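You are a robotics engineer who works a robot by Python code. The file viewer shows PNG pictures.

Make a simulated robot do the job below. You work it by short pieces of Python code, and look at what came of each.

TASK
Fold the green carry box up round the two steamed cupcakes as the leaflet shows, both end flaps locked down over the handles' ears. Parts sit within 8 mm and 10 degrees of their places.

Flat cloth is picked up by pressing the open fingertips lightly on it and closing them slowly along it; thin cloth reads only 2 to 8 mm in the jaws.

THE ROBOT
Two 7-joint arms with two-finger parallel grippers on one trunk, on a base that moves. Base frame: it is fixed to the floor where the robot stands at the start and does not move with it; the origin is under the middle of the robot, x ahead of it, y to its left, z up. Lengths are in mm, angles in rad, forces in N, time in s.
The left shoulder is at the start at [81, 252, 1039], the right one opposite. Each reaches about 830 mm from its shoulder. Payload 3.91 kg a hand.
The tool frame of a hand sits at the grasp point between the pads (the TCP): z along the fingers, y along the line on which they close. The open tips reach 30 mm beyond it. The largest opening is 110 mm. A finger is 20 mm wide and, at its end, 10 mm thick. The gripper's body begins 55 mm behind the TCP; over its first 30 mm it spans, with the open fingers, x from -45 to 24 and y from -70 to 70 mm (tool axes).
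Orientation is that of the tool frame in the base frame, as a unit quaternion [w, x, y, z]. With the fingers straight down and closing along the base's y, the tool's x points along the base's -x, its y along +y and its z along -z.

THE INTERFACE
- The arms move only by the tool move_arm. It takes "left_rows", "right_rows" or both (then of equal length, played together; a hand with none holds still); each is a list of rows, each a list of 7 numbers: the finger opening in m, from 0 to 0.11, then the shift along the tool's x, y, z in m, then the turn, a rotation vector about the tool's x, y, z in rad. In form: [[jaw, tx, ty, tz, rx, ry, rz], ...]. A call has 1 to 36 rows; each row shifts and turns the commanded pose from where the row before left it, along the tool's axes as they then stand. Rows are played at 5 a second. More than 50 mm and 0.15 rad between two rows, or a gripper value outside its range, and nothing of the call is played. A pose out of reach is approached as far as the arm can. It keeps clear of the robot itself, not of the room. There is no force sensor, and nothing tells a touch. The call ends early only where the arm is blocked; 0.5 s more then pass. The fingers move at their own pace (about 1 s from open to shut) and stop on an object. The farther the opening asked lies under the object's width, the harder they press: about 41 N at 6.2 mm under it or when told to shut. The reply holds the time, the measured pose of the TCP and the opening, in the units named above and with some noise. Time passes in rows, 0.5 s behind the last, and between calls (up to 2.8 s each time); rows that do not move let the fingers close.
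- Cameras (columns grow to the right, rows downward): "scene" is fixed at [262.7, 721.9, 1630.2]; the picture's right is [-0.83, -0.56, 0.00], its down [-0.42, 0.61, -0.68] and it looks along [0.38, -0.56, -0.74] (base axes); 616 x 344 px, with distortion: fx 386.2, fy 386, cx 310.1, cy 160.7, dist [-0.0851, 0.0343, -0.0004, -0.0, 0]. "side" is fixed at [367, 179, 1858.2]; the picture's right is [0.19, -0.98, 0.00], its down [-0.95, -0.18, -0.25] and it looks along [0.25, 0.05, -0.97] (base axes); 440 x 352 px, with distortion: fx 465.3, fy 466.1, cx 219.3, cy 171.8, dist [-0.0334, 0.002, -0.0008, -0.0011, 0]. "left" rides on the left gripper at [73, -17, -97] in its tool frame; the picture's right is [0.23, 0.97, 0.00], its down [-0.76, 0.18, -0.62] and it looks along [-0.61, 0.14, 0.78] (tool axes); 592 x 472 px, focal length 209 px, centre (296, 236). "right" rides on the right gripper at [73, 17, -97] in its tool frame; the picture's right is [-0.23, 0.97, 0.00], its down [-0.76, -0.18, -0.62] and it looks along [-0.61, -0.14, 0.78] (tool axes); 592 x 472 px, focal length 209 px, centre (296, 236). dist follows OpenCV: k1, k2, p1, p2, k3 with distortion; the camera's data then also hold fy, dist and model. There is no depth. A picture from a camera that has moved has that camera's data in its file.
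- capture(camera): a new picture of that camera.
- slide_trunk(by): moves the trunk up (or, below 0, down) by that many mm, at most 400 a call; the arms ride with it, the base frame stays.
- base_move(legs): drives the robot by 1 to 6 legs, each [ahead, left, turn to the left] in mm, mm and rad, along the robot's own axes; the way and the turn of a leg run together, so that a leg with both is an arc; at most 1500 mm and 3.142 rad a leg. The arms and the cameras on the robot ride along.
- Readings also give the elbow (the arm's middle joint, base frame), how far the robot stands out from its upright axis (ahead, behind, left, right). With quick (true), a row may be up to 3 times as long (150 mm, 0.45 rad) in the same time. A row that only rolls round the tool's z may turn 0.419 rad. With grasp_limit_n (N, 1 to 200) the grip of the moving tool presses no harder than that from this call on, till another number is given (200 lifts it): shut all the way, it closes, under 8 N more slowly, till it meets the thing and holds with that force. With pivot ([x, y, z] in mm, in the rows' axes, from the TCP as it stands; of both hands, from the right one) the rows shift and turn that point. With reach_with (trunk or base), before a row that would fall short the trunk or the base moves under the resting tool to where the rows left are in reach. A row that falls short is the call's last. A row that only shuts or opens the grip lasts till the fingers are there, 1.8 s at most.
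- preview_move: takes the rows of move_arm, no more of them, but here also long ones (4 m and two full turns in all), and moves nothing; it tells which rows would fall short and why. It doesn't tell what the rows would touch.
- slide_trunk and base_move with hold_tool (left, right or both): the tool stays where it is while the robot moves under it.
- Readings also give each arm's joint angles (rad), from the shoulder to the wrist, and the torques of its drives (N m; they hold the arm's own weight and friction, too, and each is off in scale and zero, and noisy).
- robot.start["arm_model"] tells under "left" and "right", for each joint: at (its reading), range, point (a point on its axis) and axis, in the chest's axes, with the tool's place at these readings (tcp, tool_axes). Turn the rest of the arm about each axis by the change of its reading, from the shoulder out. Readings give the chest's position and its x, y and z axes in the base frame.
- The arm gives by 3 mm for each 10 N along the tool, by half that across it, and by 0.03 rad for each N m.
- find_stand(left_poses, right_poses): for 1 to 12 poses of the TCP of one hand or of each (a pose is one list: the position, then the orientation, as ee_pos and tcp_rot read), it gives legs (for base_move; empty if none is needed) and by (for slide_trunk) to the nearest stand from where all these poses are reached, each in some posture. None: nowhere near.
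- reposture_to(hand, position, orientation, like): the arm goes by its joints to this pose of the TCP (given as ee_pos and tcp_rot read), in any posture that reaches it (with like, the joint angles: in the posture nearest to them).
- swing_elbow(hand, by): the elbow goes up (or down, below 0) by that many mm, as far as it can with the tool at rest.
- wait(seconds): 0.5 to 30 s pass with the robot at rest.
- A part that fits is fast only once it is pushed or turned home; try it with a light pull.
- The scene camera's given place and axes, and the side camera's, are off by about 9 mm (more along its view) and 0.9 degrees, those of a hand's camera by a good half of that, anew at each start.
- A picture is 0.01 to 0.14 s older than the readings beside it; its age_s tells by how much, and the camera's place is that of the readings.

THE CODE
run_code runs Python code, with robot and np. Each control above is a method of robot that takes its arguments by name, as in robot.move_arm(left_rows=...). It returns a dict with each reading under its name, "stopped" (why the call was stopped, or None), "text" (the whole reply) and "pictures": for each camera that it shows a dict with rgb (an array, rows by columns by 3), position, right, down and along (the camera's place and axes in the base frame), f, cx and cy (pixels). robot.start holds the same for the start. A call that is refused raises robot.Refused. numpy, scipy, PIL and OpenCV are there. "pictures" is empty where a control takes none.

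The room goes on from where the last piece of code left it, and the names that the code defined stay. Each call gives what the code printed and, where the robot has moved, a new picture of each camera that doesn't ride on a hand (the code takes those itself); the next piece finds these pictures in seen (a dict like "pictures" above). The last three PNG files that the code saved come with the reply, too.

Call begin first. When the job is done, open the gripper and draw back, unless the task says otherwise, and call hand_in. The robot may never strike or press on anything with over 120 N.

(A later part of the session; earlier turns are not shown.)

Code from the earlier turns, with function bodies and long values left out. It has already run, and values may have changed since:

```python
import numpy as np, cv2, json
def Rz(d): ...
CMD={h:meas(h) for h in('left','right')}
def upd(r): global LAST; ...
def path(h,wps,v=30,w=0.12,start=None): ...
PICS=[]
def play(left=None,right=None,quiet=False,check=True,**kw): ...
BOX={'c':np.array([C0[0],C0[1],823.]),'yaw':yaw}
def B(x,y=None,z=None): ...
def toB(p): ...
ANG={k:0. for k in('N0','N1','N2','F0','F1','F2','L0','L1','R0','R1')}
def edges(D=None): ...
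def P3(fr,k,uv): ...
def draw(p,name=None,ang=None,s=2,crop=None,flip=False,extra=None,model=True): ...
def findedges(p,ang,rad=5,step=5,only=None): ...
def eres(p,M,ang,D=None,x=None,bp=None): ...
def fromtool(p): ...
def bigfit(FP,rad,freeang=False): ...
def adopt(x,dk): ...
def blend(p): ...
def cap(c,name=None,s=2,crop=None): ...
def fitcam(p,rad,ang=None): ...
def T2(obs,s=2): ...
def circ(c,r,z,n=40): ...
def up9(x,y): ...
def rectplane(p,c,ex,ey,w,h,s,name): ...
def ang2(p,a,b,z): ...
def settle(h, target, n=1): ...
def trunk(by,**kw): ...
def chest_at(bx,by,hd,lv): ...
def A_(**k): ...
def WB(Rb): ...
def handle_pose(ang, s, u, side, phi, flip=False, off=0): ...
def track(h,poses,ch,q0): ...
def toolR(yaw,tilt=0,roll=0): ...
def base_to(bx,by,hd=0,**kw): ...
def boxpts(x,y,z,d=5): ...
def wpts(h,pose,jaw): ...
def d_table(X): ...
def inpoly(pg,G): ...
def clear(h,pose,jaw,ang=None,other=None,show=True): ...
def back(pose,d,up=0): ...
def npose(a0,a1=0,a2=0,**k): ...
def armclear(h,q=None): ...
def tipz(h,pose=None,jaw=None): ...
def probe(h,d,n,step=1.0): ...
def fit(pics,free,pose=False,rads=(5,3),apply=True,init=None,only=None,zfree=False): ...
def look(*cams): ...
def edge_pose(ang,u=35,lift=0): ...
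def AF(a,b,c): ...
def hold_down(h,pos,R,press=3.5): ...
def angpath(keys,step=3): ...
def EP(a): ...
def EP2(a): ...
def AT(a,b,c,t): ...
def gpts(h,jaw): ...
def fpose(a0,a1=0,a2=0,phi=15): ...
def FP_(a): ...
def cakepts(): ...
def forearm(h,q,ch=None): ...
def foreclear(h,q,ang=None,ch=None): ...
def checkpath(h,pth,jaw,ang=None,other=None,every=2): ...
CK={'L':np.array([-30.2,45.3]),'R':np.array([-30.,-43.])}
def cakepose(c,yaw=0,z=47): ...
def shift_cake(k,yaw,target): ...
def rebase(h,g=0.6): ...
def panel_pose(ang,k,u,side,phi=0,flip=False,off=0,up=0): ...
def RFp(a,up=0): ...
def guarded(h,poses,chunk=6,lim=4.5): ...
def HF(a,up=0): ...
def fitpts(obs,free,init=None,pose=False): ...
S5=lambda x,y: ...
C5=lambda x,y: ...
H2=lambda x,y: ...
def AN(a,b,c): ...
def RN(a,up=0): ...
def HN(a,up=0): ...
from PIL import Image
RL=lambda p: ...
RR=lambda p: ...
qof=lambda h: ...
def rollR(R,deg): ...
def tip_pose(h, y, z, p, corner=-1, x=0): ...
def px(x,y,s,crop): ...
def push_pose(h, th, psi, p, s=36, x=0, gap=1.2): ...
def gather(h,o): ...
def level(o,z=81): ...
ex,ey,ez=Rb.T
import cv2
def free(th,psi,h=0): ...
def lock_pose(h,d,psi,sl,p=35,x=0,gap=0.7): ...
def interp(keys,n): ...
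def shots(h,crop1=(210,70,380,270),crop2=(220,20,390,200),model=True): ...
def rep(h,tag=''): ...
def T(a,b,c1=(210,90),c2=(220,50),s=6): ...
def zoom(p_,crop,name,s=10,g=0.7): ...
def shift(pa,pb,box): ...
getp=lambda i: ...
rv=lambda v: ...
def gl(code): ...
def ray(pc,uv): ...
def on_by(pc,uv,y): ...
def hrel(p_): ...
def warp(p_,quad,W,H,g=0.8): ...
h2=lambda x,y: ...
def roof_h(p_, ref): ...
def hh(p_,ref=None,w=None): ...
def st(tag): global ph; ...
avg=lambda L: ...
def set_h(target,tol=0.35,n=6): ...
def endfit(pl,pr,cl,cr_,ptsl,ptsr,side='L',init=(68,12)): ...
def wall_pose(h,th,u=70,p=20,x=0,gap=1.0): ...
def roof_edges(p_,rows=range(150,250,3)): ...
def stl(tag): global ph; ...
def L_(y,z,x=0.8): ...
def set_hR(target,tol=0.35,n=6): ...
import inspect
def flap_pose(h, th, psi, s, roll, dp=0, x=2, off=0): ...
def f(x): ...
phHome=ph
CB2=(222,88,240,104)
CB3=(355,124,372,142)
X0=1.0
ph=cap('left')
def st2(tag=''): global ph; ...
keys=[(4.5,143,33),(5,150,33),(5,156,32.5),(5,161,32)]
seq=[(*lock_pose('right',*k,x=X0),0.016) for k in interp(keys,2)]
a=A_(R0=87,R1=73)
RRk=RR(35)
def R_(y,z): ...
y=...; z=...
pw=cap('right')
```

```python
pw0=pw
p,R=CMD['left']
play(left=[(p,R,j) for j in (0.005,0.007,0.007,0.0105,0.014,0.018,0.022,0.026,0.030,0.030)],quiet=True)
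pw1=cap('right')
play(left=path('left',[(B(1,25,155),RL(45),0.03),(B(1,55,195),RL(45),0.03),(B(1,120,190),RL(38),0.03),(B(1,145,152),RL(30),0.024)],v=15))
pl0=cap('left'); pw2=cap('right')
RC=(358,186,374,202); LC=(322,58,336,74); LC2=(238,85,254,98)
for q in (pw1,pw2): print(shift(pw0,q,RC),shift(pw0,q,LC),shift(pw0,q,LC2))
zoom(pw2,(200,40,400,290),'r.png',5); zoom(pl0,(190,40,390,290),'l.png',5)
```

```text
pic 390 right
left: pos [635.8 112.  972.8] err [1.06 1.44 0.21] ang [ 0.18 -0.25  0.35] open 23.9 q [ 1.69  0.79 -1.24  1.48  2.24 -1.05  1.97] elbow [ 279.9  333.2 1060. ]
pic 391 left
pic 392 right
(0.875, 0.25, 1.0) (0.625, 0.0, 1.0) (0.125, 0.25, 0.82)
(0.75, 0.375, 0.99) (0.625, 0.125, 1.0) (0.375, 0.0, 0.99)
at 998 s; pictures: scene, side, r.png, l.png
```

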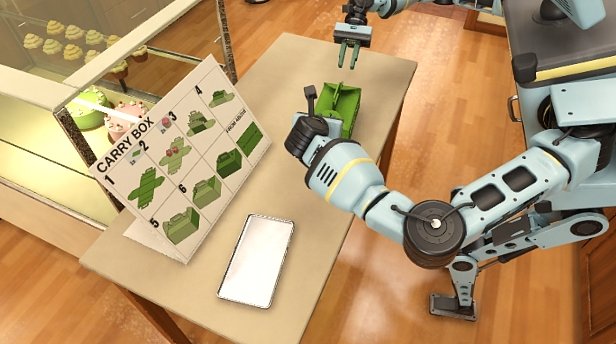

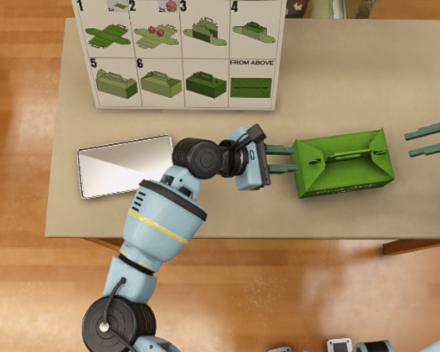

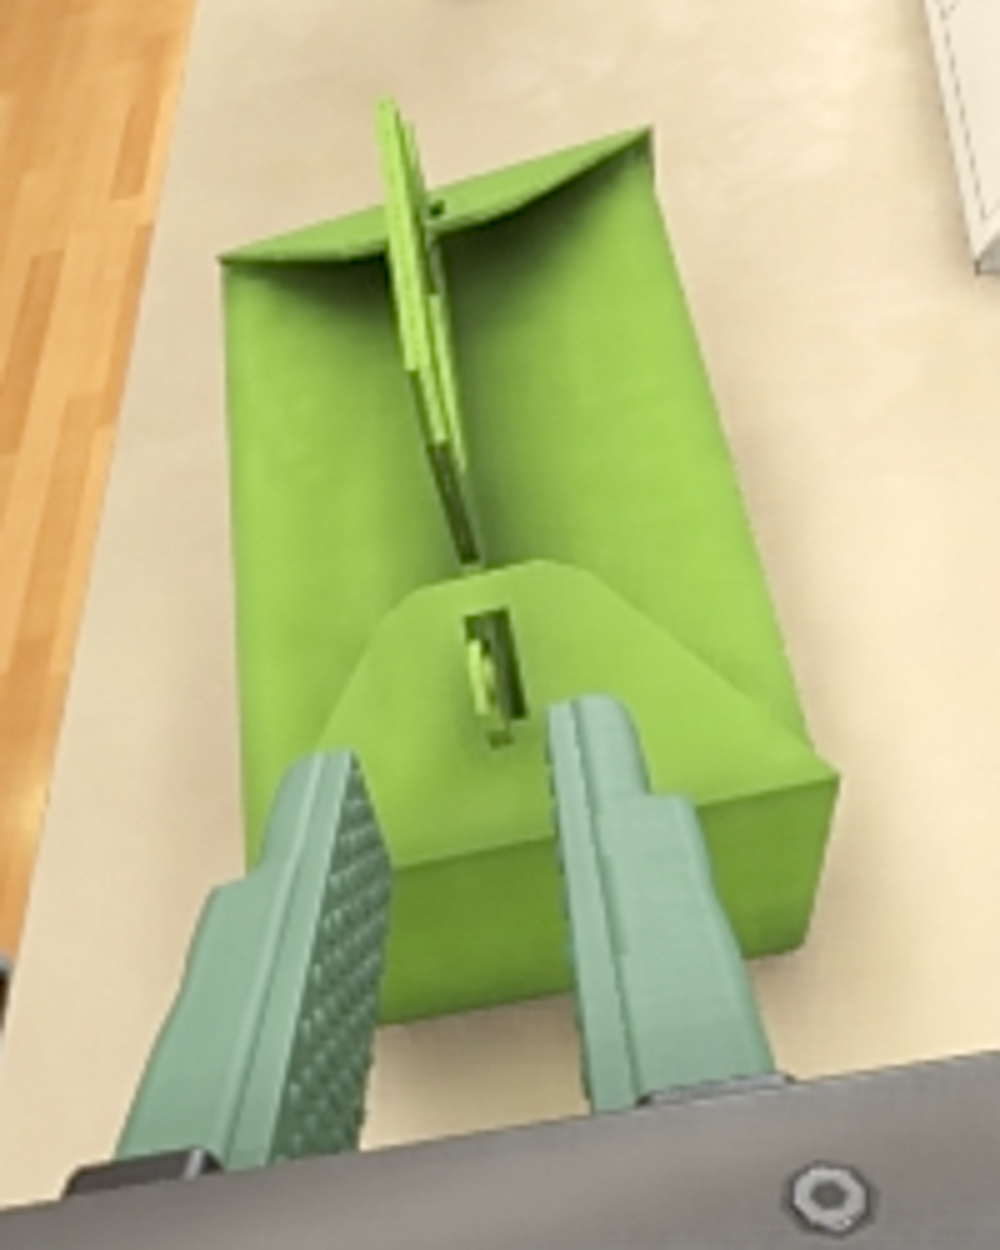

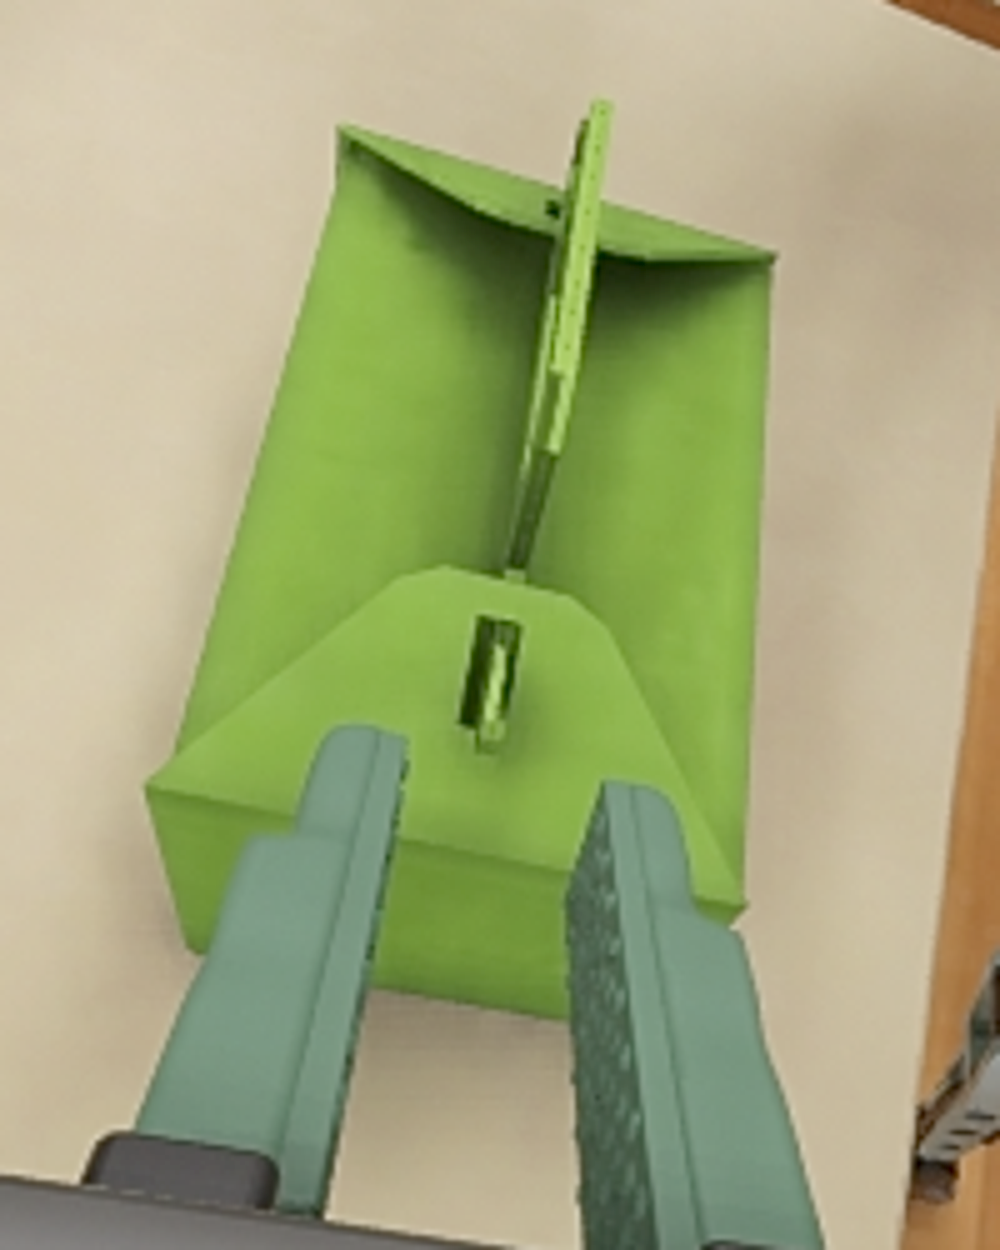

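```python
for k in range(2):
    upd(robot.wait(seconds=30))
    q=cap('right'); ql=cap('left')
    print('right cam: R corner',shift(pw2,q,RC),'L corner',shift(pw2,q,LC),'R slot',shift(pw2,q,(288,158,308,190)),'base',shift(pw2,q,(350,220,368,236)))
    print('left cam: L corner',shift(pl0,ql,(212,190,228,206)),'R corner',shift(pl0,ql,(252,58,266,74)),'L slot',shift(pl0,ql,(278,160,298,192)),'base',shift(pl0,ql,(220,222,234,236)))
a=zoom(q,(270,140,330,205),None,10);b=zoom(ql,(260,140,320,205),None,10);Image.fromarray(np.hstack([b,a])).save('a.png')
```

```text
pic 393 right
pic 394 left
right cam: R corner (0.0, -0.25, 1.0) L corner (0.0, 0.0, 1.0) R slot (0.0, -0.25, 1.0) base (0.0, -0.125, 1.0)
left cam: L corner (-0.125, 0.625, 0.99) R corner (-0.125, 0.25, 0.99) L slot (-0.125, 0.5, 0.98) base (-0.125, 0.25, 0.99)
pic 395 right
pic 396 left
right cam: R corner (0.0, -0.125, 1.0) L corner (0.0, 0.0, 1.0) R slot (0.0, -0.25, 1.0) base (0.0, -0.125, 1.0)
left cam: L corner (-0.125, 0.5, 1.0) R corner (-0.125, 0.25, 0.99) L slot (-0.125, 0.5, 0.98) base (-0.125, 0.25, 0.99)
at 1058 s; pictures: scene, side, a.png
```

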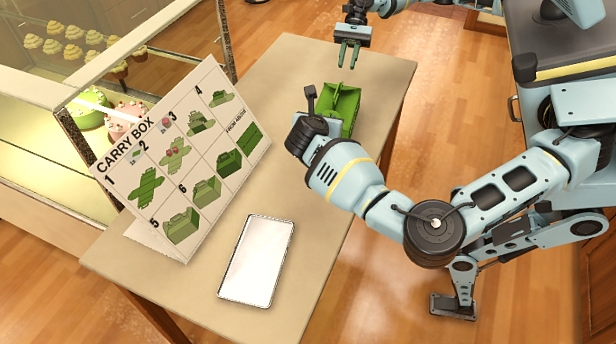

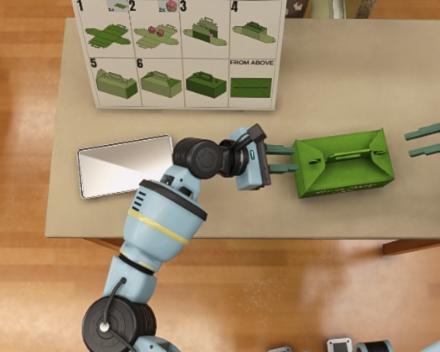

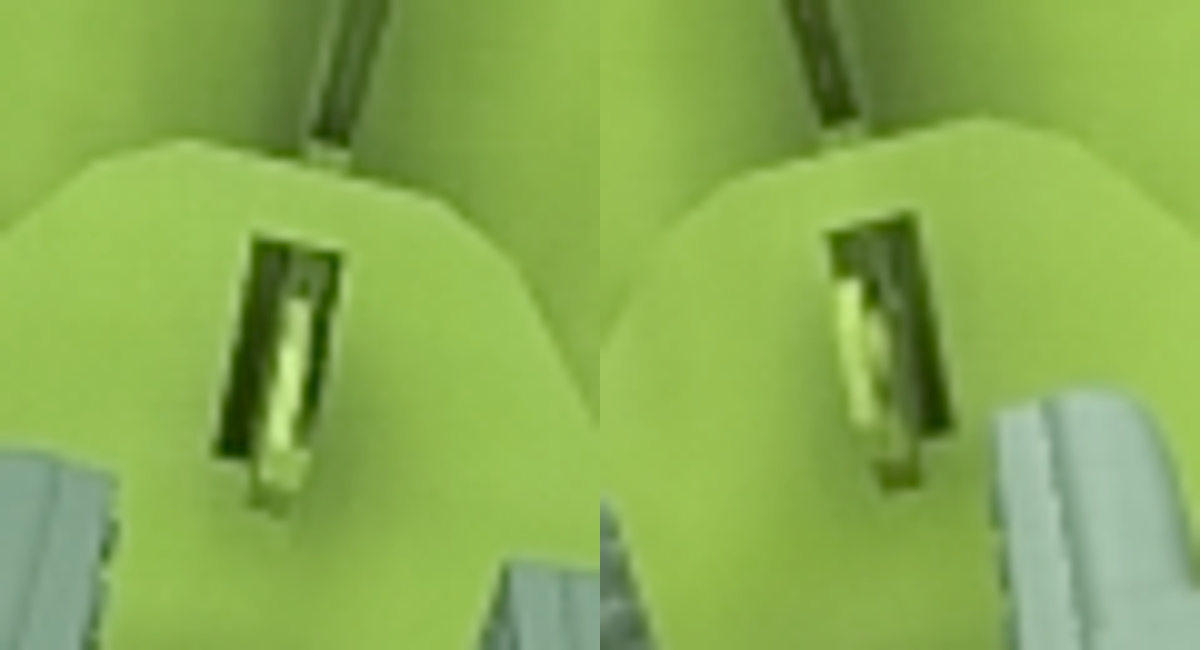

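```python
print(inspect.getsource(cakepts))
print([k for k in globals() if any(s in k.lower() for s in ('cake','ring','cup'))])
print(len(PICS))
for i in range(255,346):
    p=PICS[i]
    if p['cam'] in ('left','right'):
        im=p['rgb'].astype(float); sub=im[:300,150:450]
        pink=((sub[:,:,0]>1.25*sub[:,:,1])&(sub[:,:,2]>0.85*sub[:,:,1])&(sub[:,:,0]>50)).sum()
        if pink>40: print(i,p['cam'],pink,np.round(toB(p['position'])))
```

```text
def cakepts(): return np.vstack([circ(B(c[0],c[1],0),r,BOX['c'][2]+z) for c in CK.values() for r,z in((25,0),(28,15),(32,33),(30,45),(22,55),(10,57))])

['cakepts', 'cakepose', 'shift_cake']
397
at 1058 s; pictures: none, as the robot has not moved
```

```python
print(CK)
def cake_ex(): return [circ(B(c[0],c[1],0),r,BOX['c'][2]+z) for c in CK.values() for r,z in((25,1),(32,33))]
ims=[]
for i in (357,359):
    im=draw(PICS[i],None,ANG,s=8,crop=(200,100,300,220),model=False,extra=cake_ex()); ims.append((255*(im/255.)**0.55).astype(np.uint8))
Image.fromarray(np.hstack(ims)).save('a.png')
L=[i for i in range(150,346) if PICS[i]['cam']=='left' and toB(PICS[i]['position'])[1]>110]
print([(i,list(np.round(toB(PICS[i]['position'])).astype(int).tolist())) for i in L])
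T=[]
for i in L[-30:]:
    im=zoom(PICS[i],(180,60,420,300),None,1,g=0.6).copy(); cv2.putText(im,str(i),(5,20),0,0.7,(255,0,0),2); T.append(im)
while len(T)%6: T.append(np.zeros_like(T[0]))
Image.fromarray(np.vstack([np.hstack(T[k:k+6]) for k in range(0,len(T),6)])).save('b.png')
```

```text
{'L': array([-0.5, 43. ]), 'R': array([  0., -43.])}
[(151, [12, 316, 144]), (153, [13, 273, 156]), (155, [12, 221, 225]), (157, [12, 149, 241]), (159, [11, 284, 276]), (286, [10, 263, 296]), (292, [10, 263, 297]), (294, [13, 136, 252]), (298, [12, 238, 290]), (300, [13, 192, 173]), (302, [13, 228, 162]), (304, [12, 131, 243]), (312, [14, 120, 237]), (320, [14, 132, 243]), (328, [14, 121, 237]), (337, [14, 118, 236]), (342, [14, 196, 272]), (344, [14, 196, 272])]
at 1058 s; pictures: a.png, b.png
```

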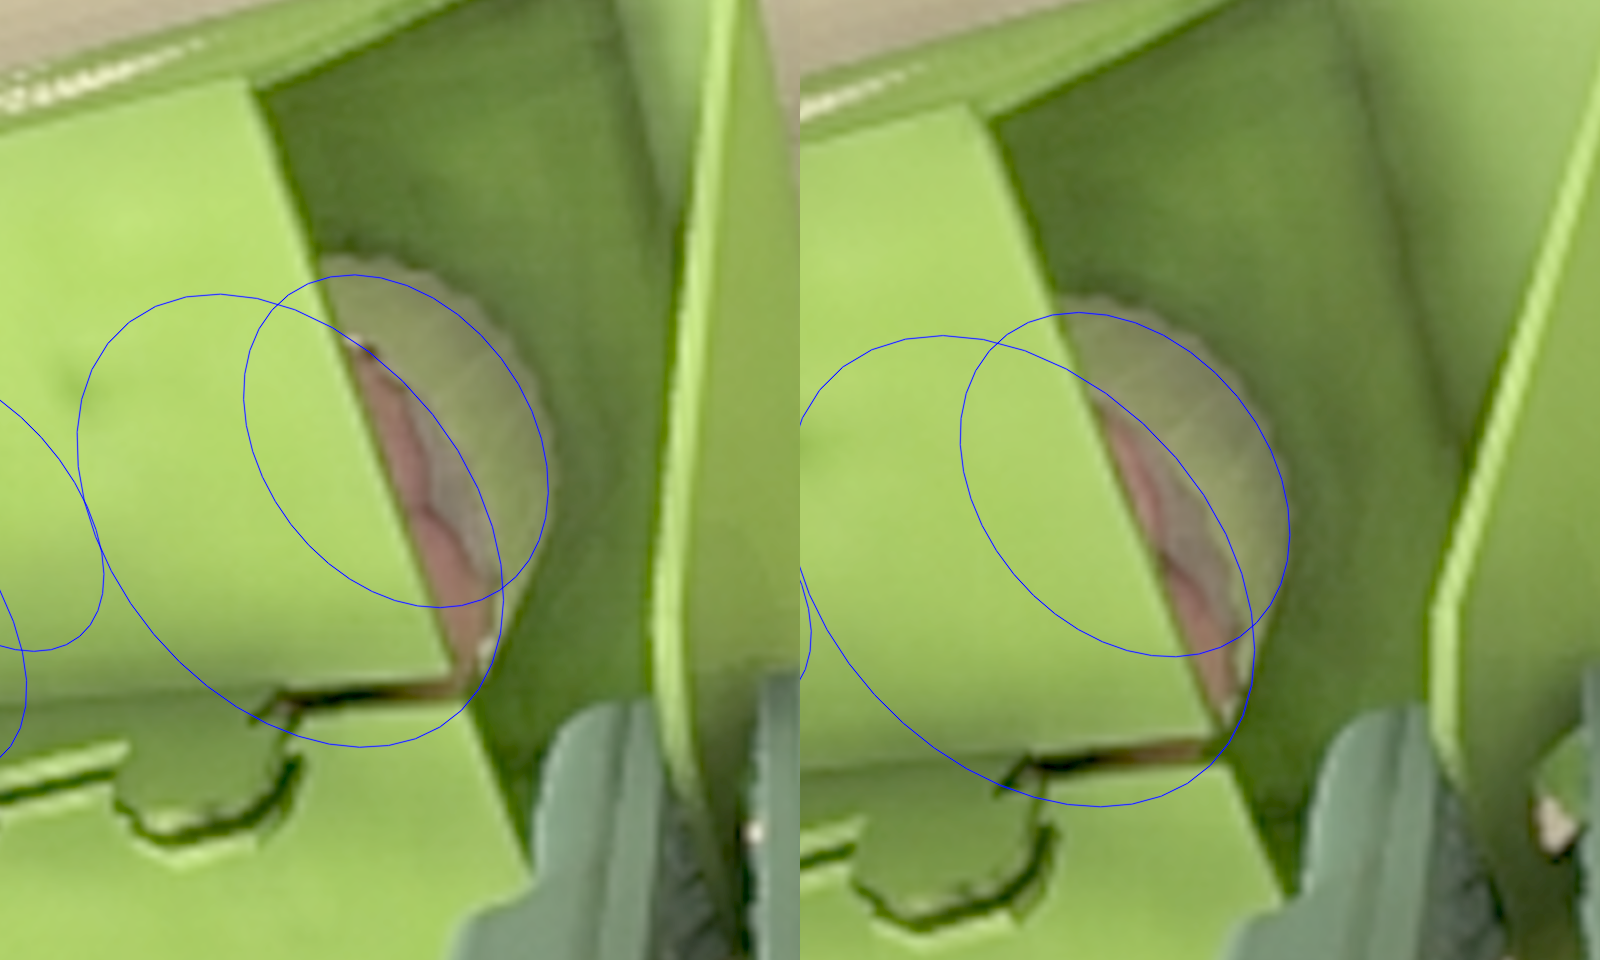

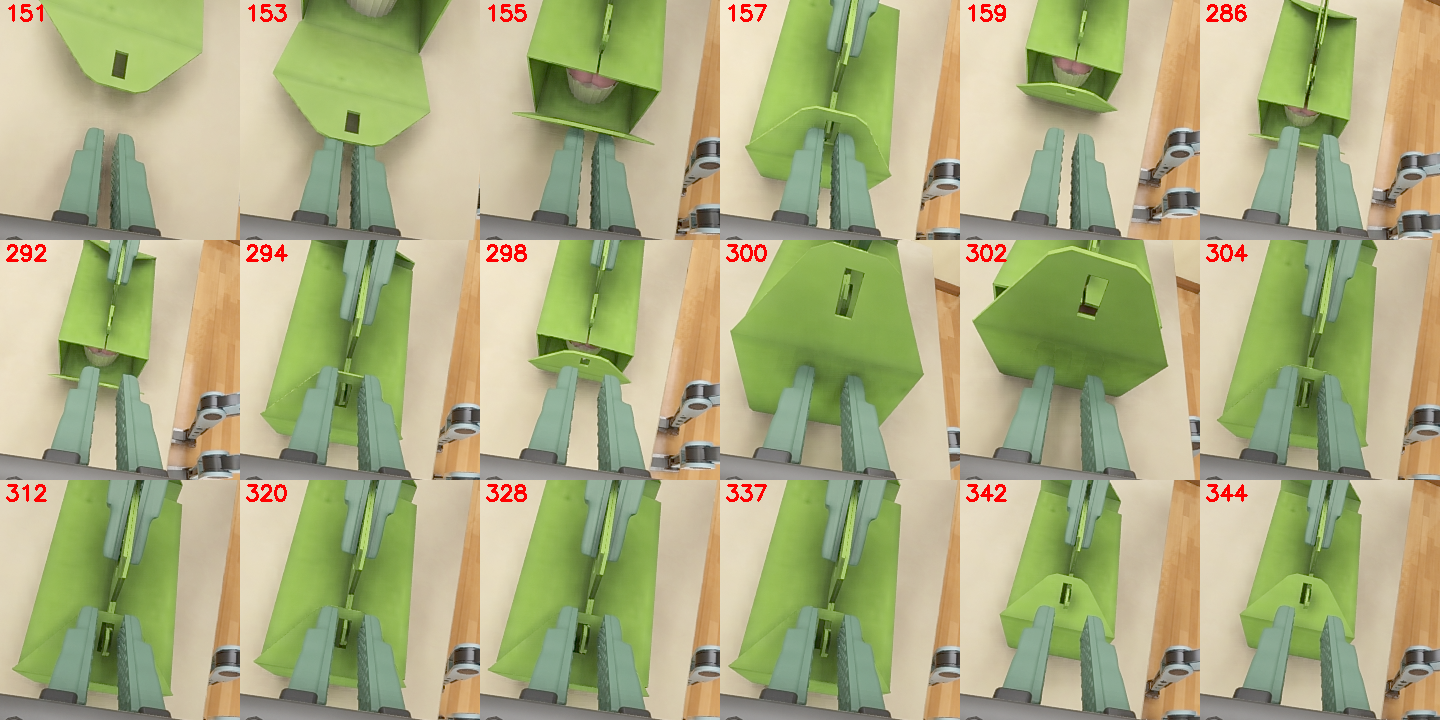

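```python
c_keep=BOX['c'].copy(); BOX['c']=np.array([678.5,-29.3,820.6])
ims=[]
for i in (286,292):
    im=draw(PICS[i],None,A_(L0=67,L1=12),s=8,crop=(225,140,335,230),model=True,extra=cake_ex()); ims.append((255*(im/255.)**0.6).astype(np.uint8))
BOX['c']=c_keep
Image.fromarray(np.hstack(ims)).save('a.png')
```

```text
at 1058 s; pictures: a.png
```

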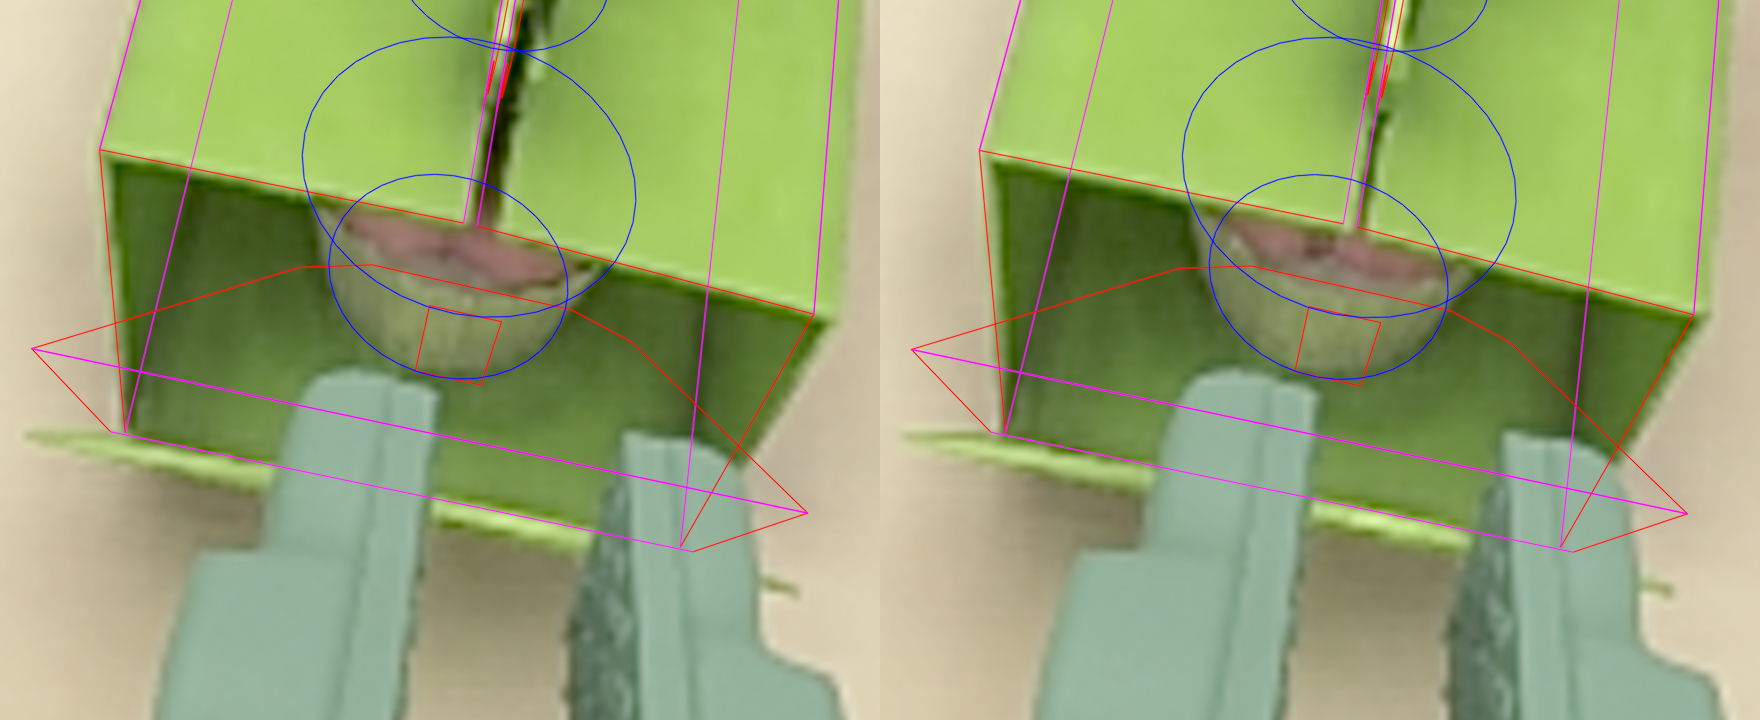

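```python
ANG.update(L0=90,L1=67,R0=90,R1=67)
play(left=path('left',[(B(0,175,185),RL(30),0.06),(B(-10,235,230),RL(30),0.09)],v=20),
     right=path('right',[(B(0,-175,185),RR(30),0.06),(B(-10,-235,230),RR(30),0.09)],v=20))
pl=cap('left');pr=cap('right');ps=cap('side');pc=cap('scene')
BOX['c']=BOX['c']+ex*1.8
a=draw(pl,None,ANG,s=7,crop=(235,105,345,245));b=draw(pr,None,ANG,s=7,crop=(245,105,355,245));Image.fromarray(np.hstack([a,b])).save('a.png')
zoom(ps,(70,0,440,240),'b.png',4,g=0.9); zoom(pc,(150,30,420,230),'c.png',5,g=0.9)
```

```text
left: pos [ 596.6  193.  1051.3] err [1.13 0.71 0.71] ang [ 0.26 -0.2  -0.25] open 90.0 q [ 1.81  0.95 -1.19  1.46  2.36 -1.28  1.96] elbow [ 238.7  358.6 1097. ]
right: pos [ 746.2 -252.1 1049.9] err [ 0.04  0.8  -0.69] ang [-0.29  0.22 -0.12] open 90.4 q [ 1.89  1.   -1.32  1.49 -0.71  1.22 -1.2 ] elbow [ 566.9 -610.3 1110.3]
pic 397 left
pic 398 right
pic 399 side
pic 400 scene
at 1060 s; pictures: scene, side, a.png, b.png, c.png
```

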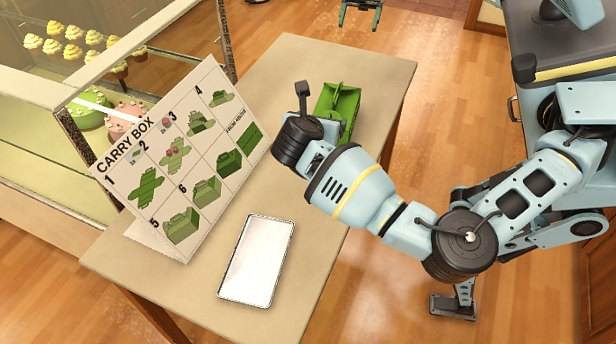

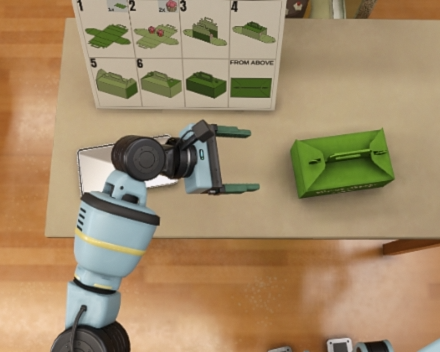

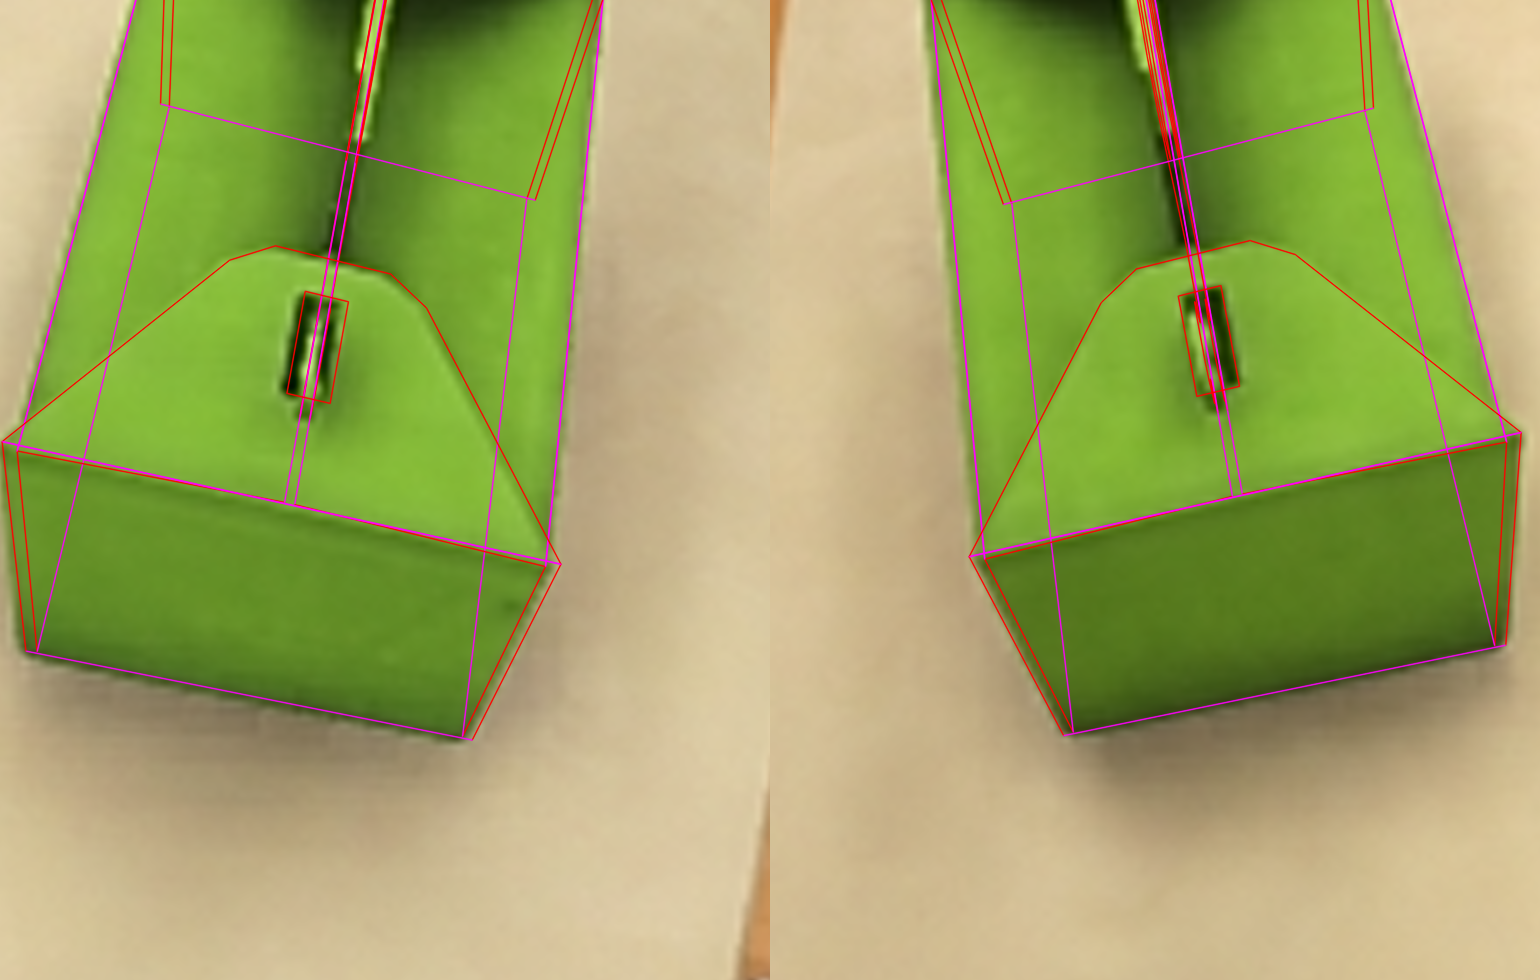

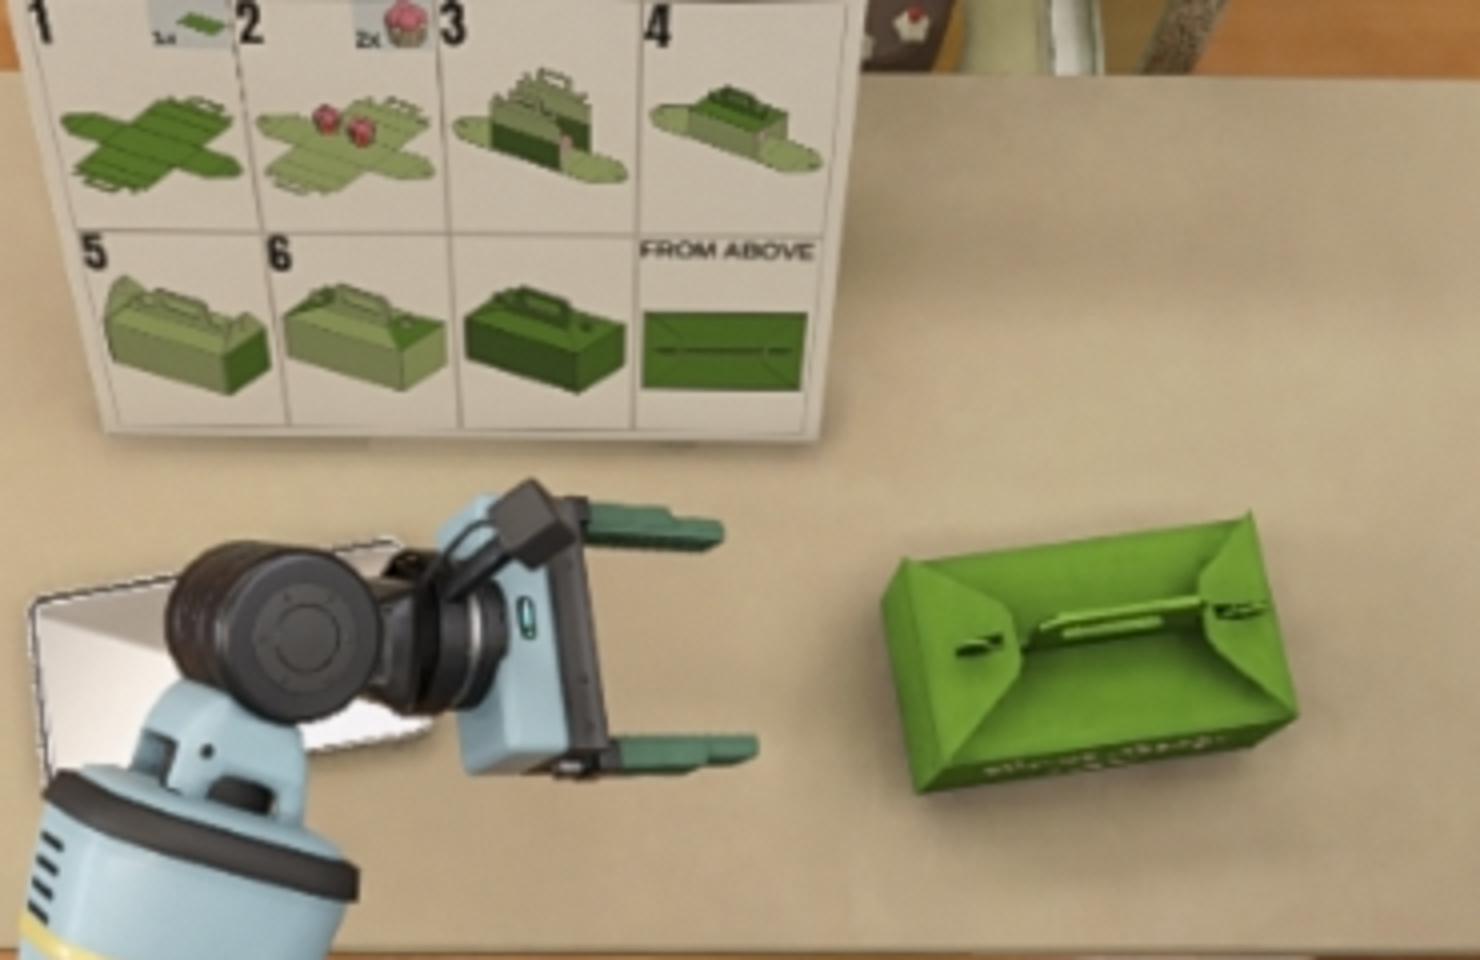

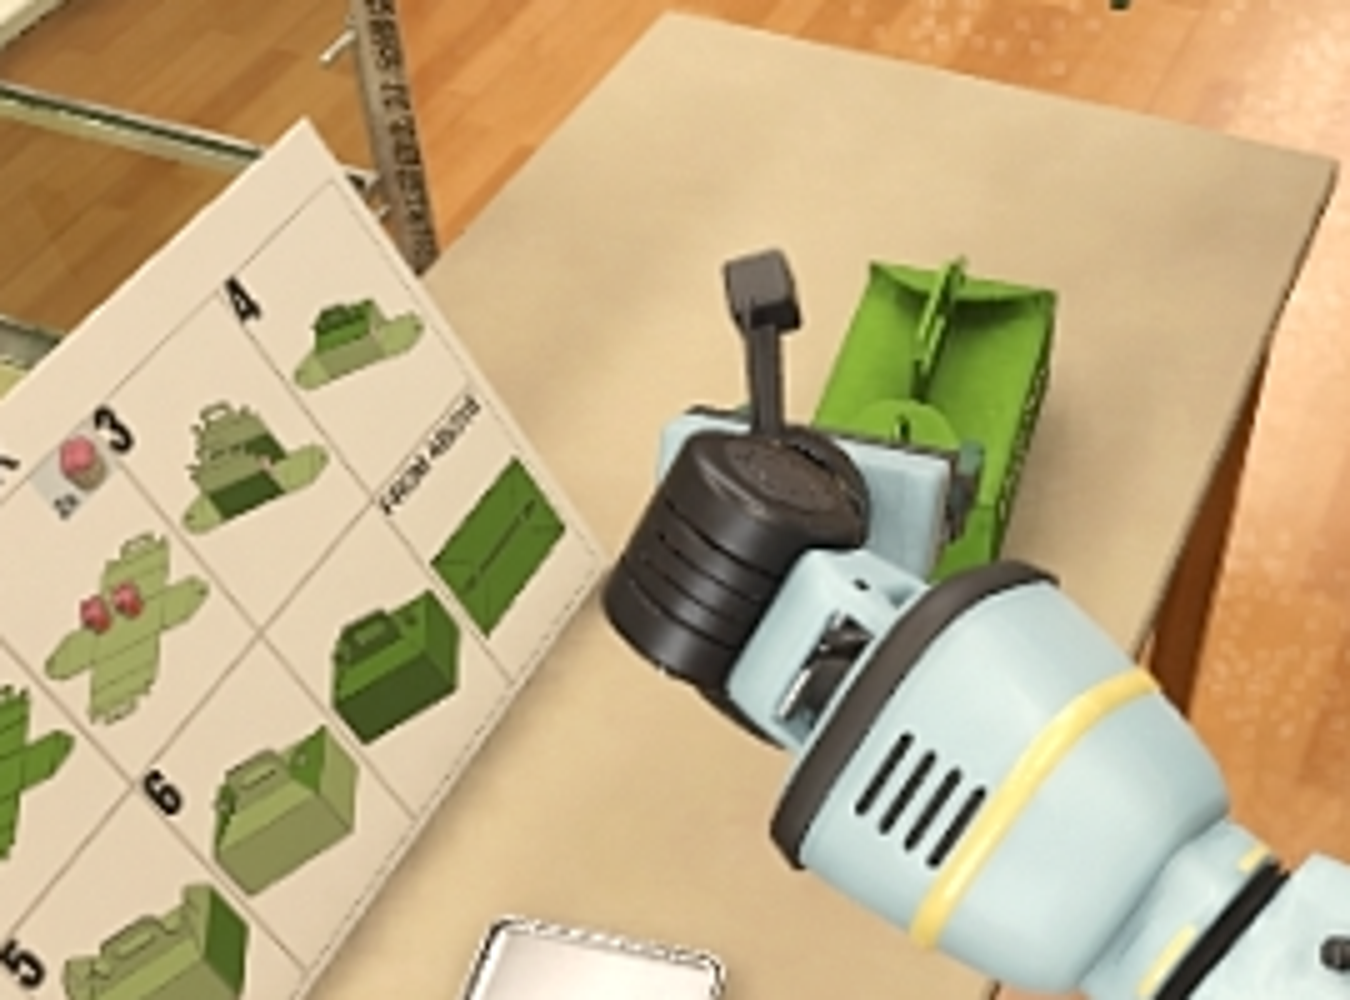

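```python
upd(robot.wait(seconds=30))
ql=cap('left');qr=cap('right');qs=cap('side');qc=cap('scene')
print('L slot',shift(pl,ql,(268,142,292,170)),'L base',shift(pl,ql,(292,200,312,218)),'R slot',shift(pr,qr,(296,142,320,170)),'R base',shift(pr,qr,(280,200,300,218)))
s0=robot.start['pictures']['scene']; 
print('tray',shift(s0,qc,(210,275,245,305)),'leaflet',shift(s0,qc,(110,130,200,230)))
Image.fromarray(np.vstack([s0['rgb'],qc['rgb']])).resize((1232,1376)).save('a.png')
a=zoom(ql,(255,130,310,185),None,11);b=zoom(qr,(280,130,335,185),None,11);Image.fromarray(np.hstack([a,b])).save('b.png')
```

```text
pic 401 left
pic 402 right
pic 403 side
pic 404 scene
L slot (-0.125, 0.0, 0.98) L base (-0.125, 0.125, 1.0) R slot (0.0, -0.5, 0.99) R base (0.0, -0.25, 1.0)
tray (0.0, 0.125, 0.55) leaflet (0.0, 0.0, 1.0)
at 1090 s; pictures: scene, side, a.png, b.png
```

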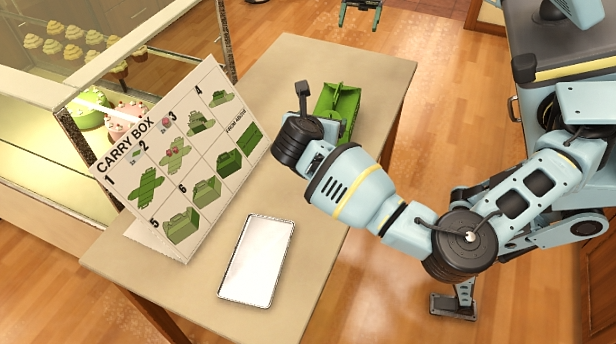

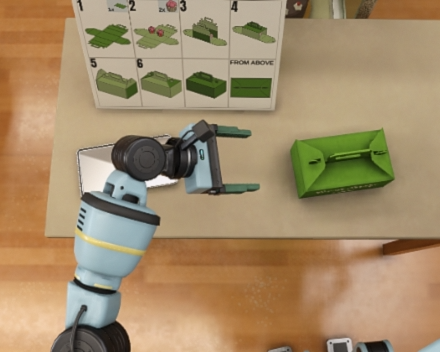

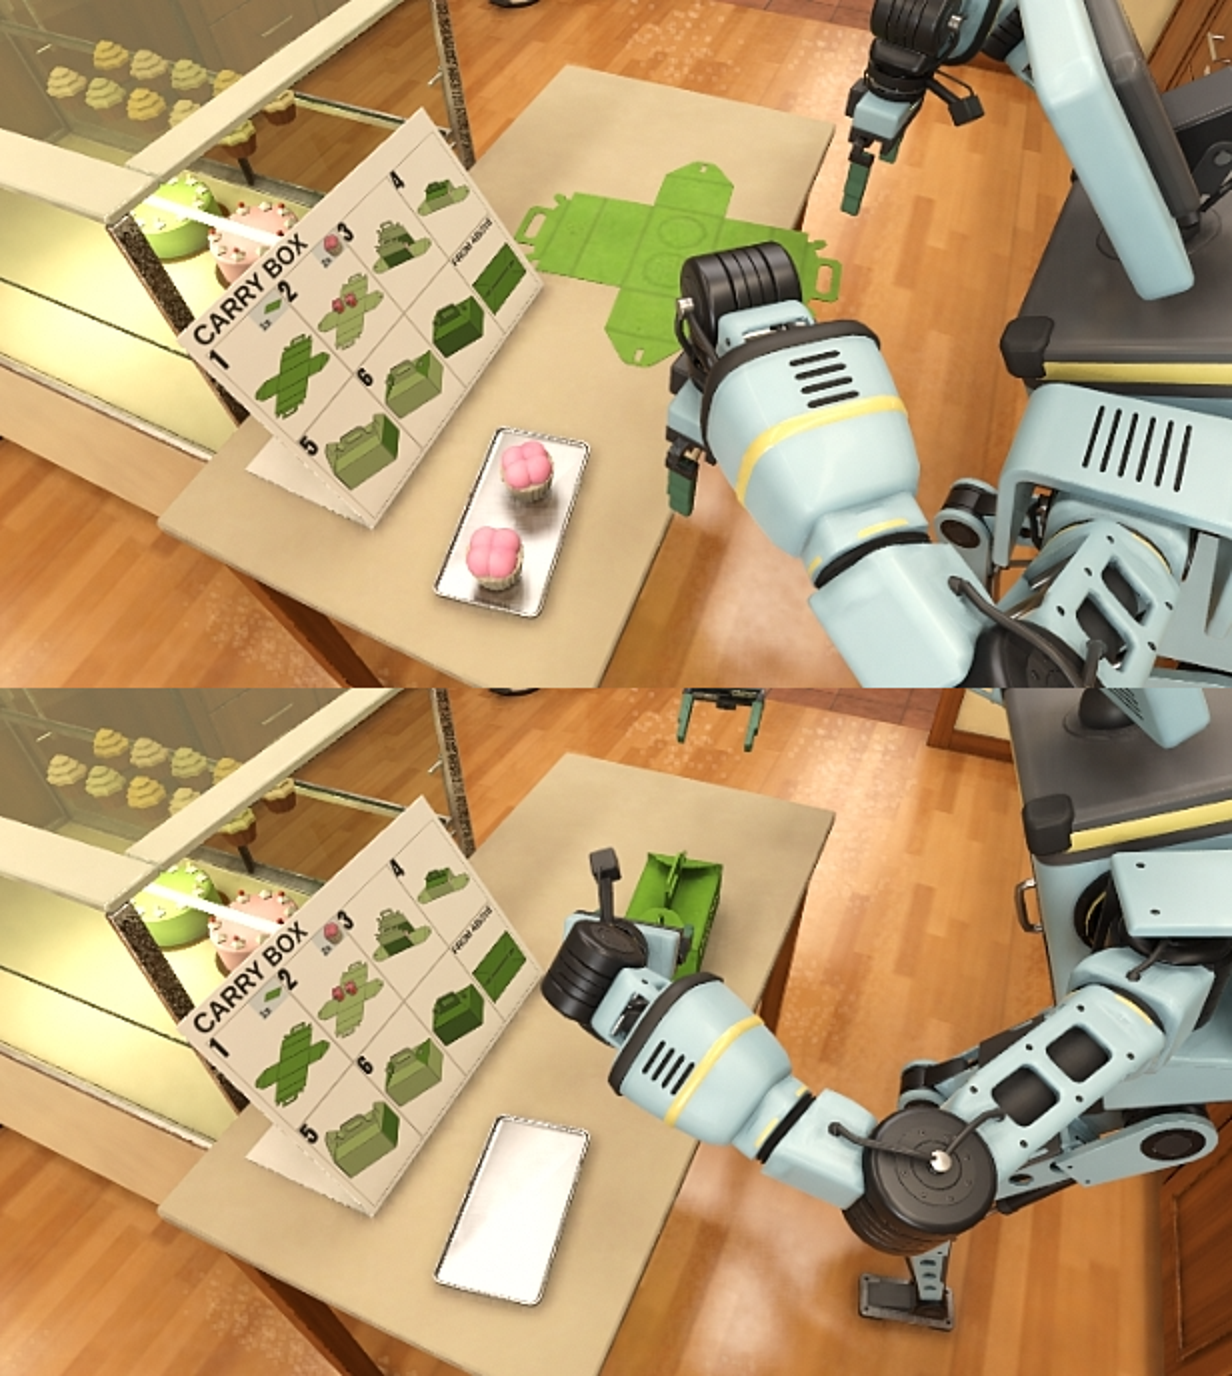

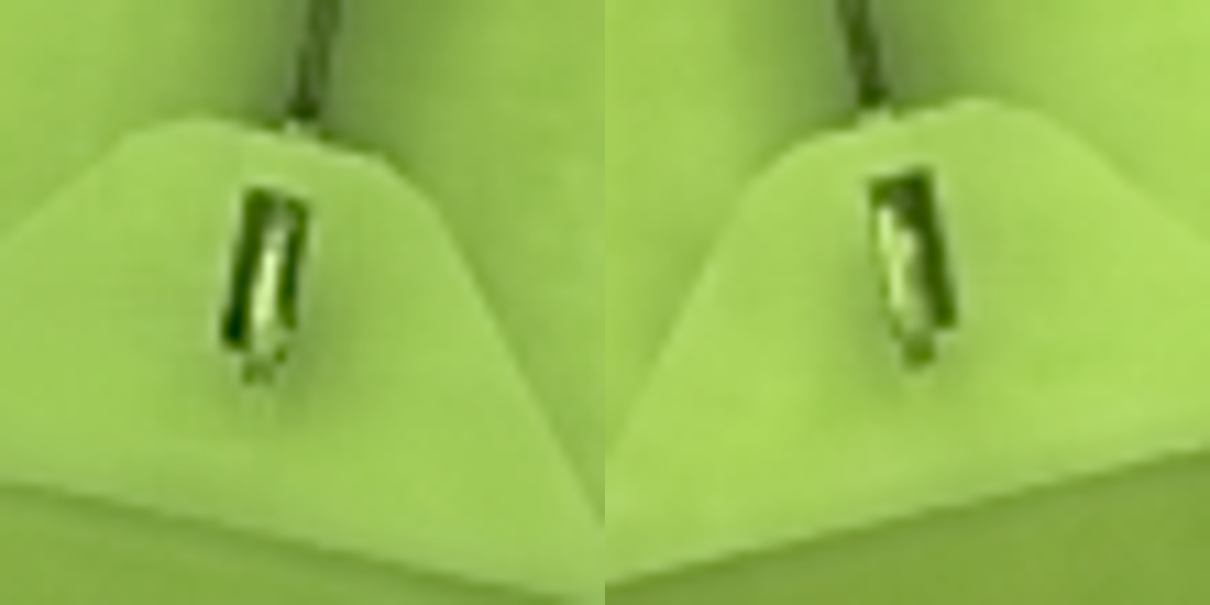

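Request:
hand_in()

```text
Handed in.
```

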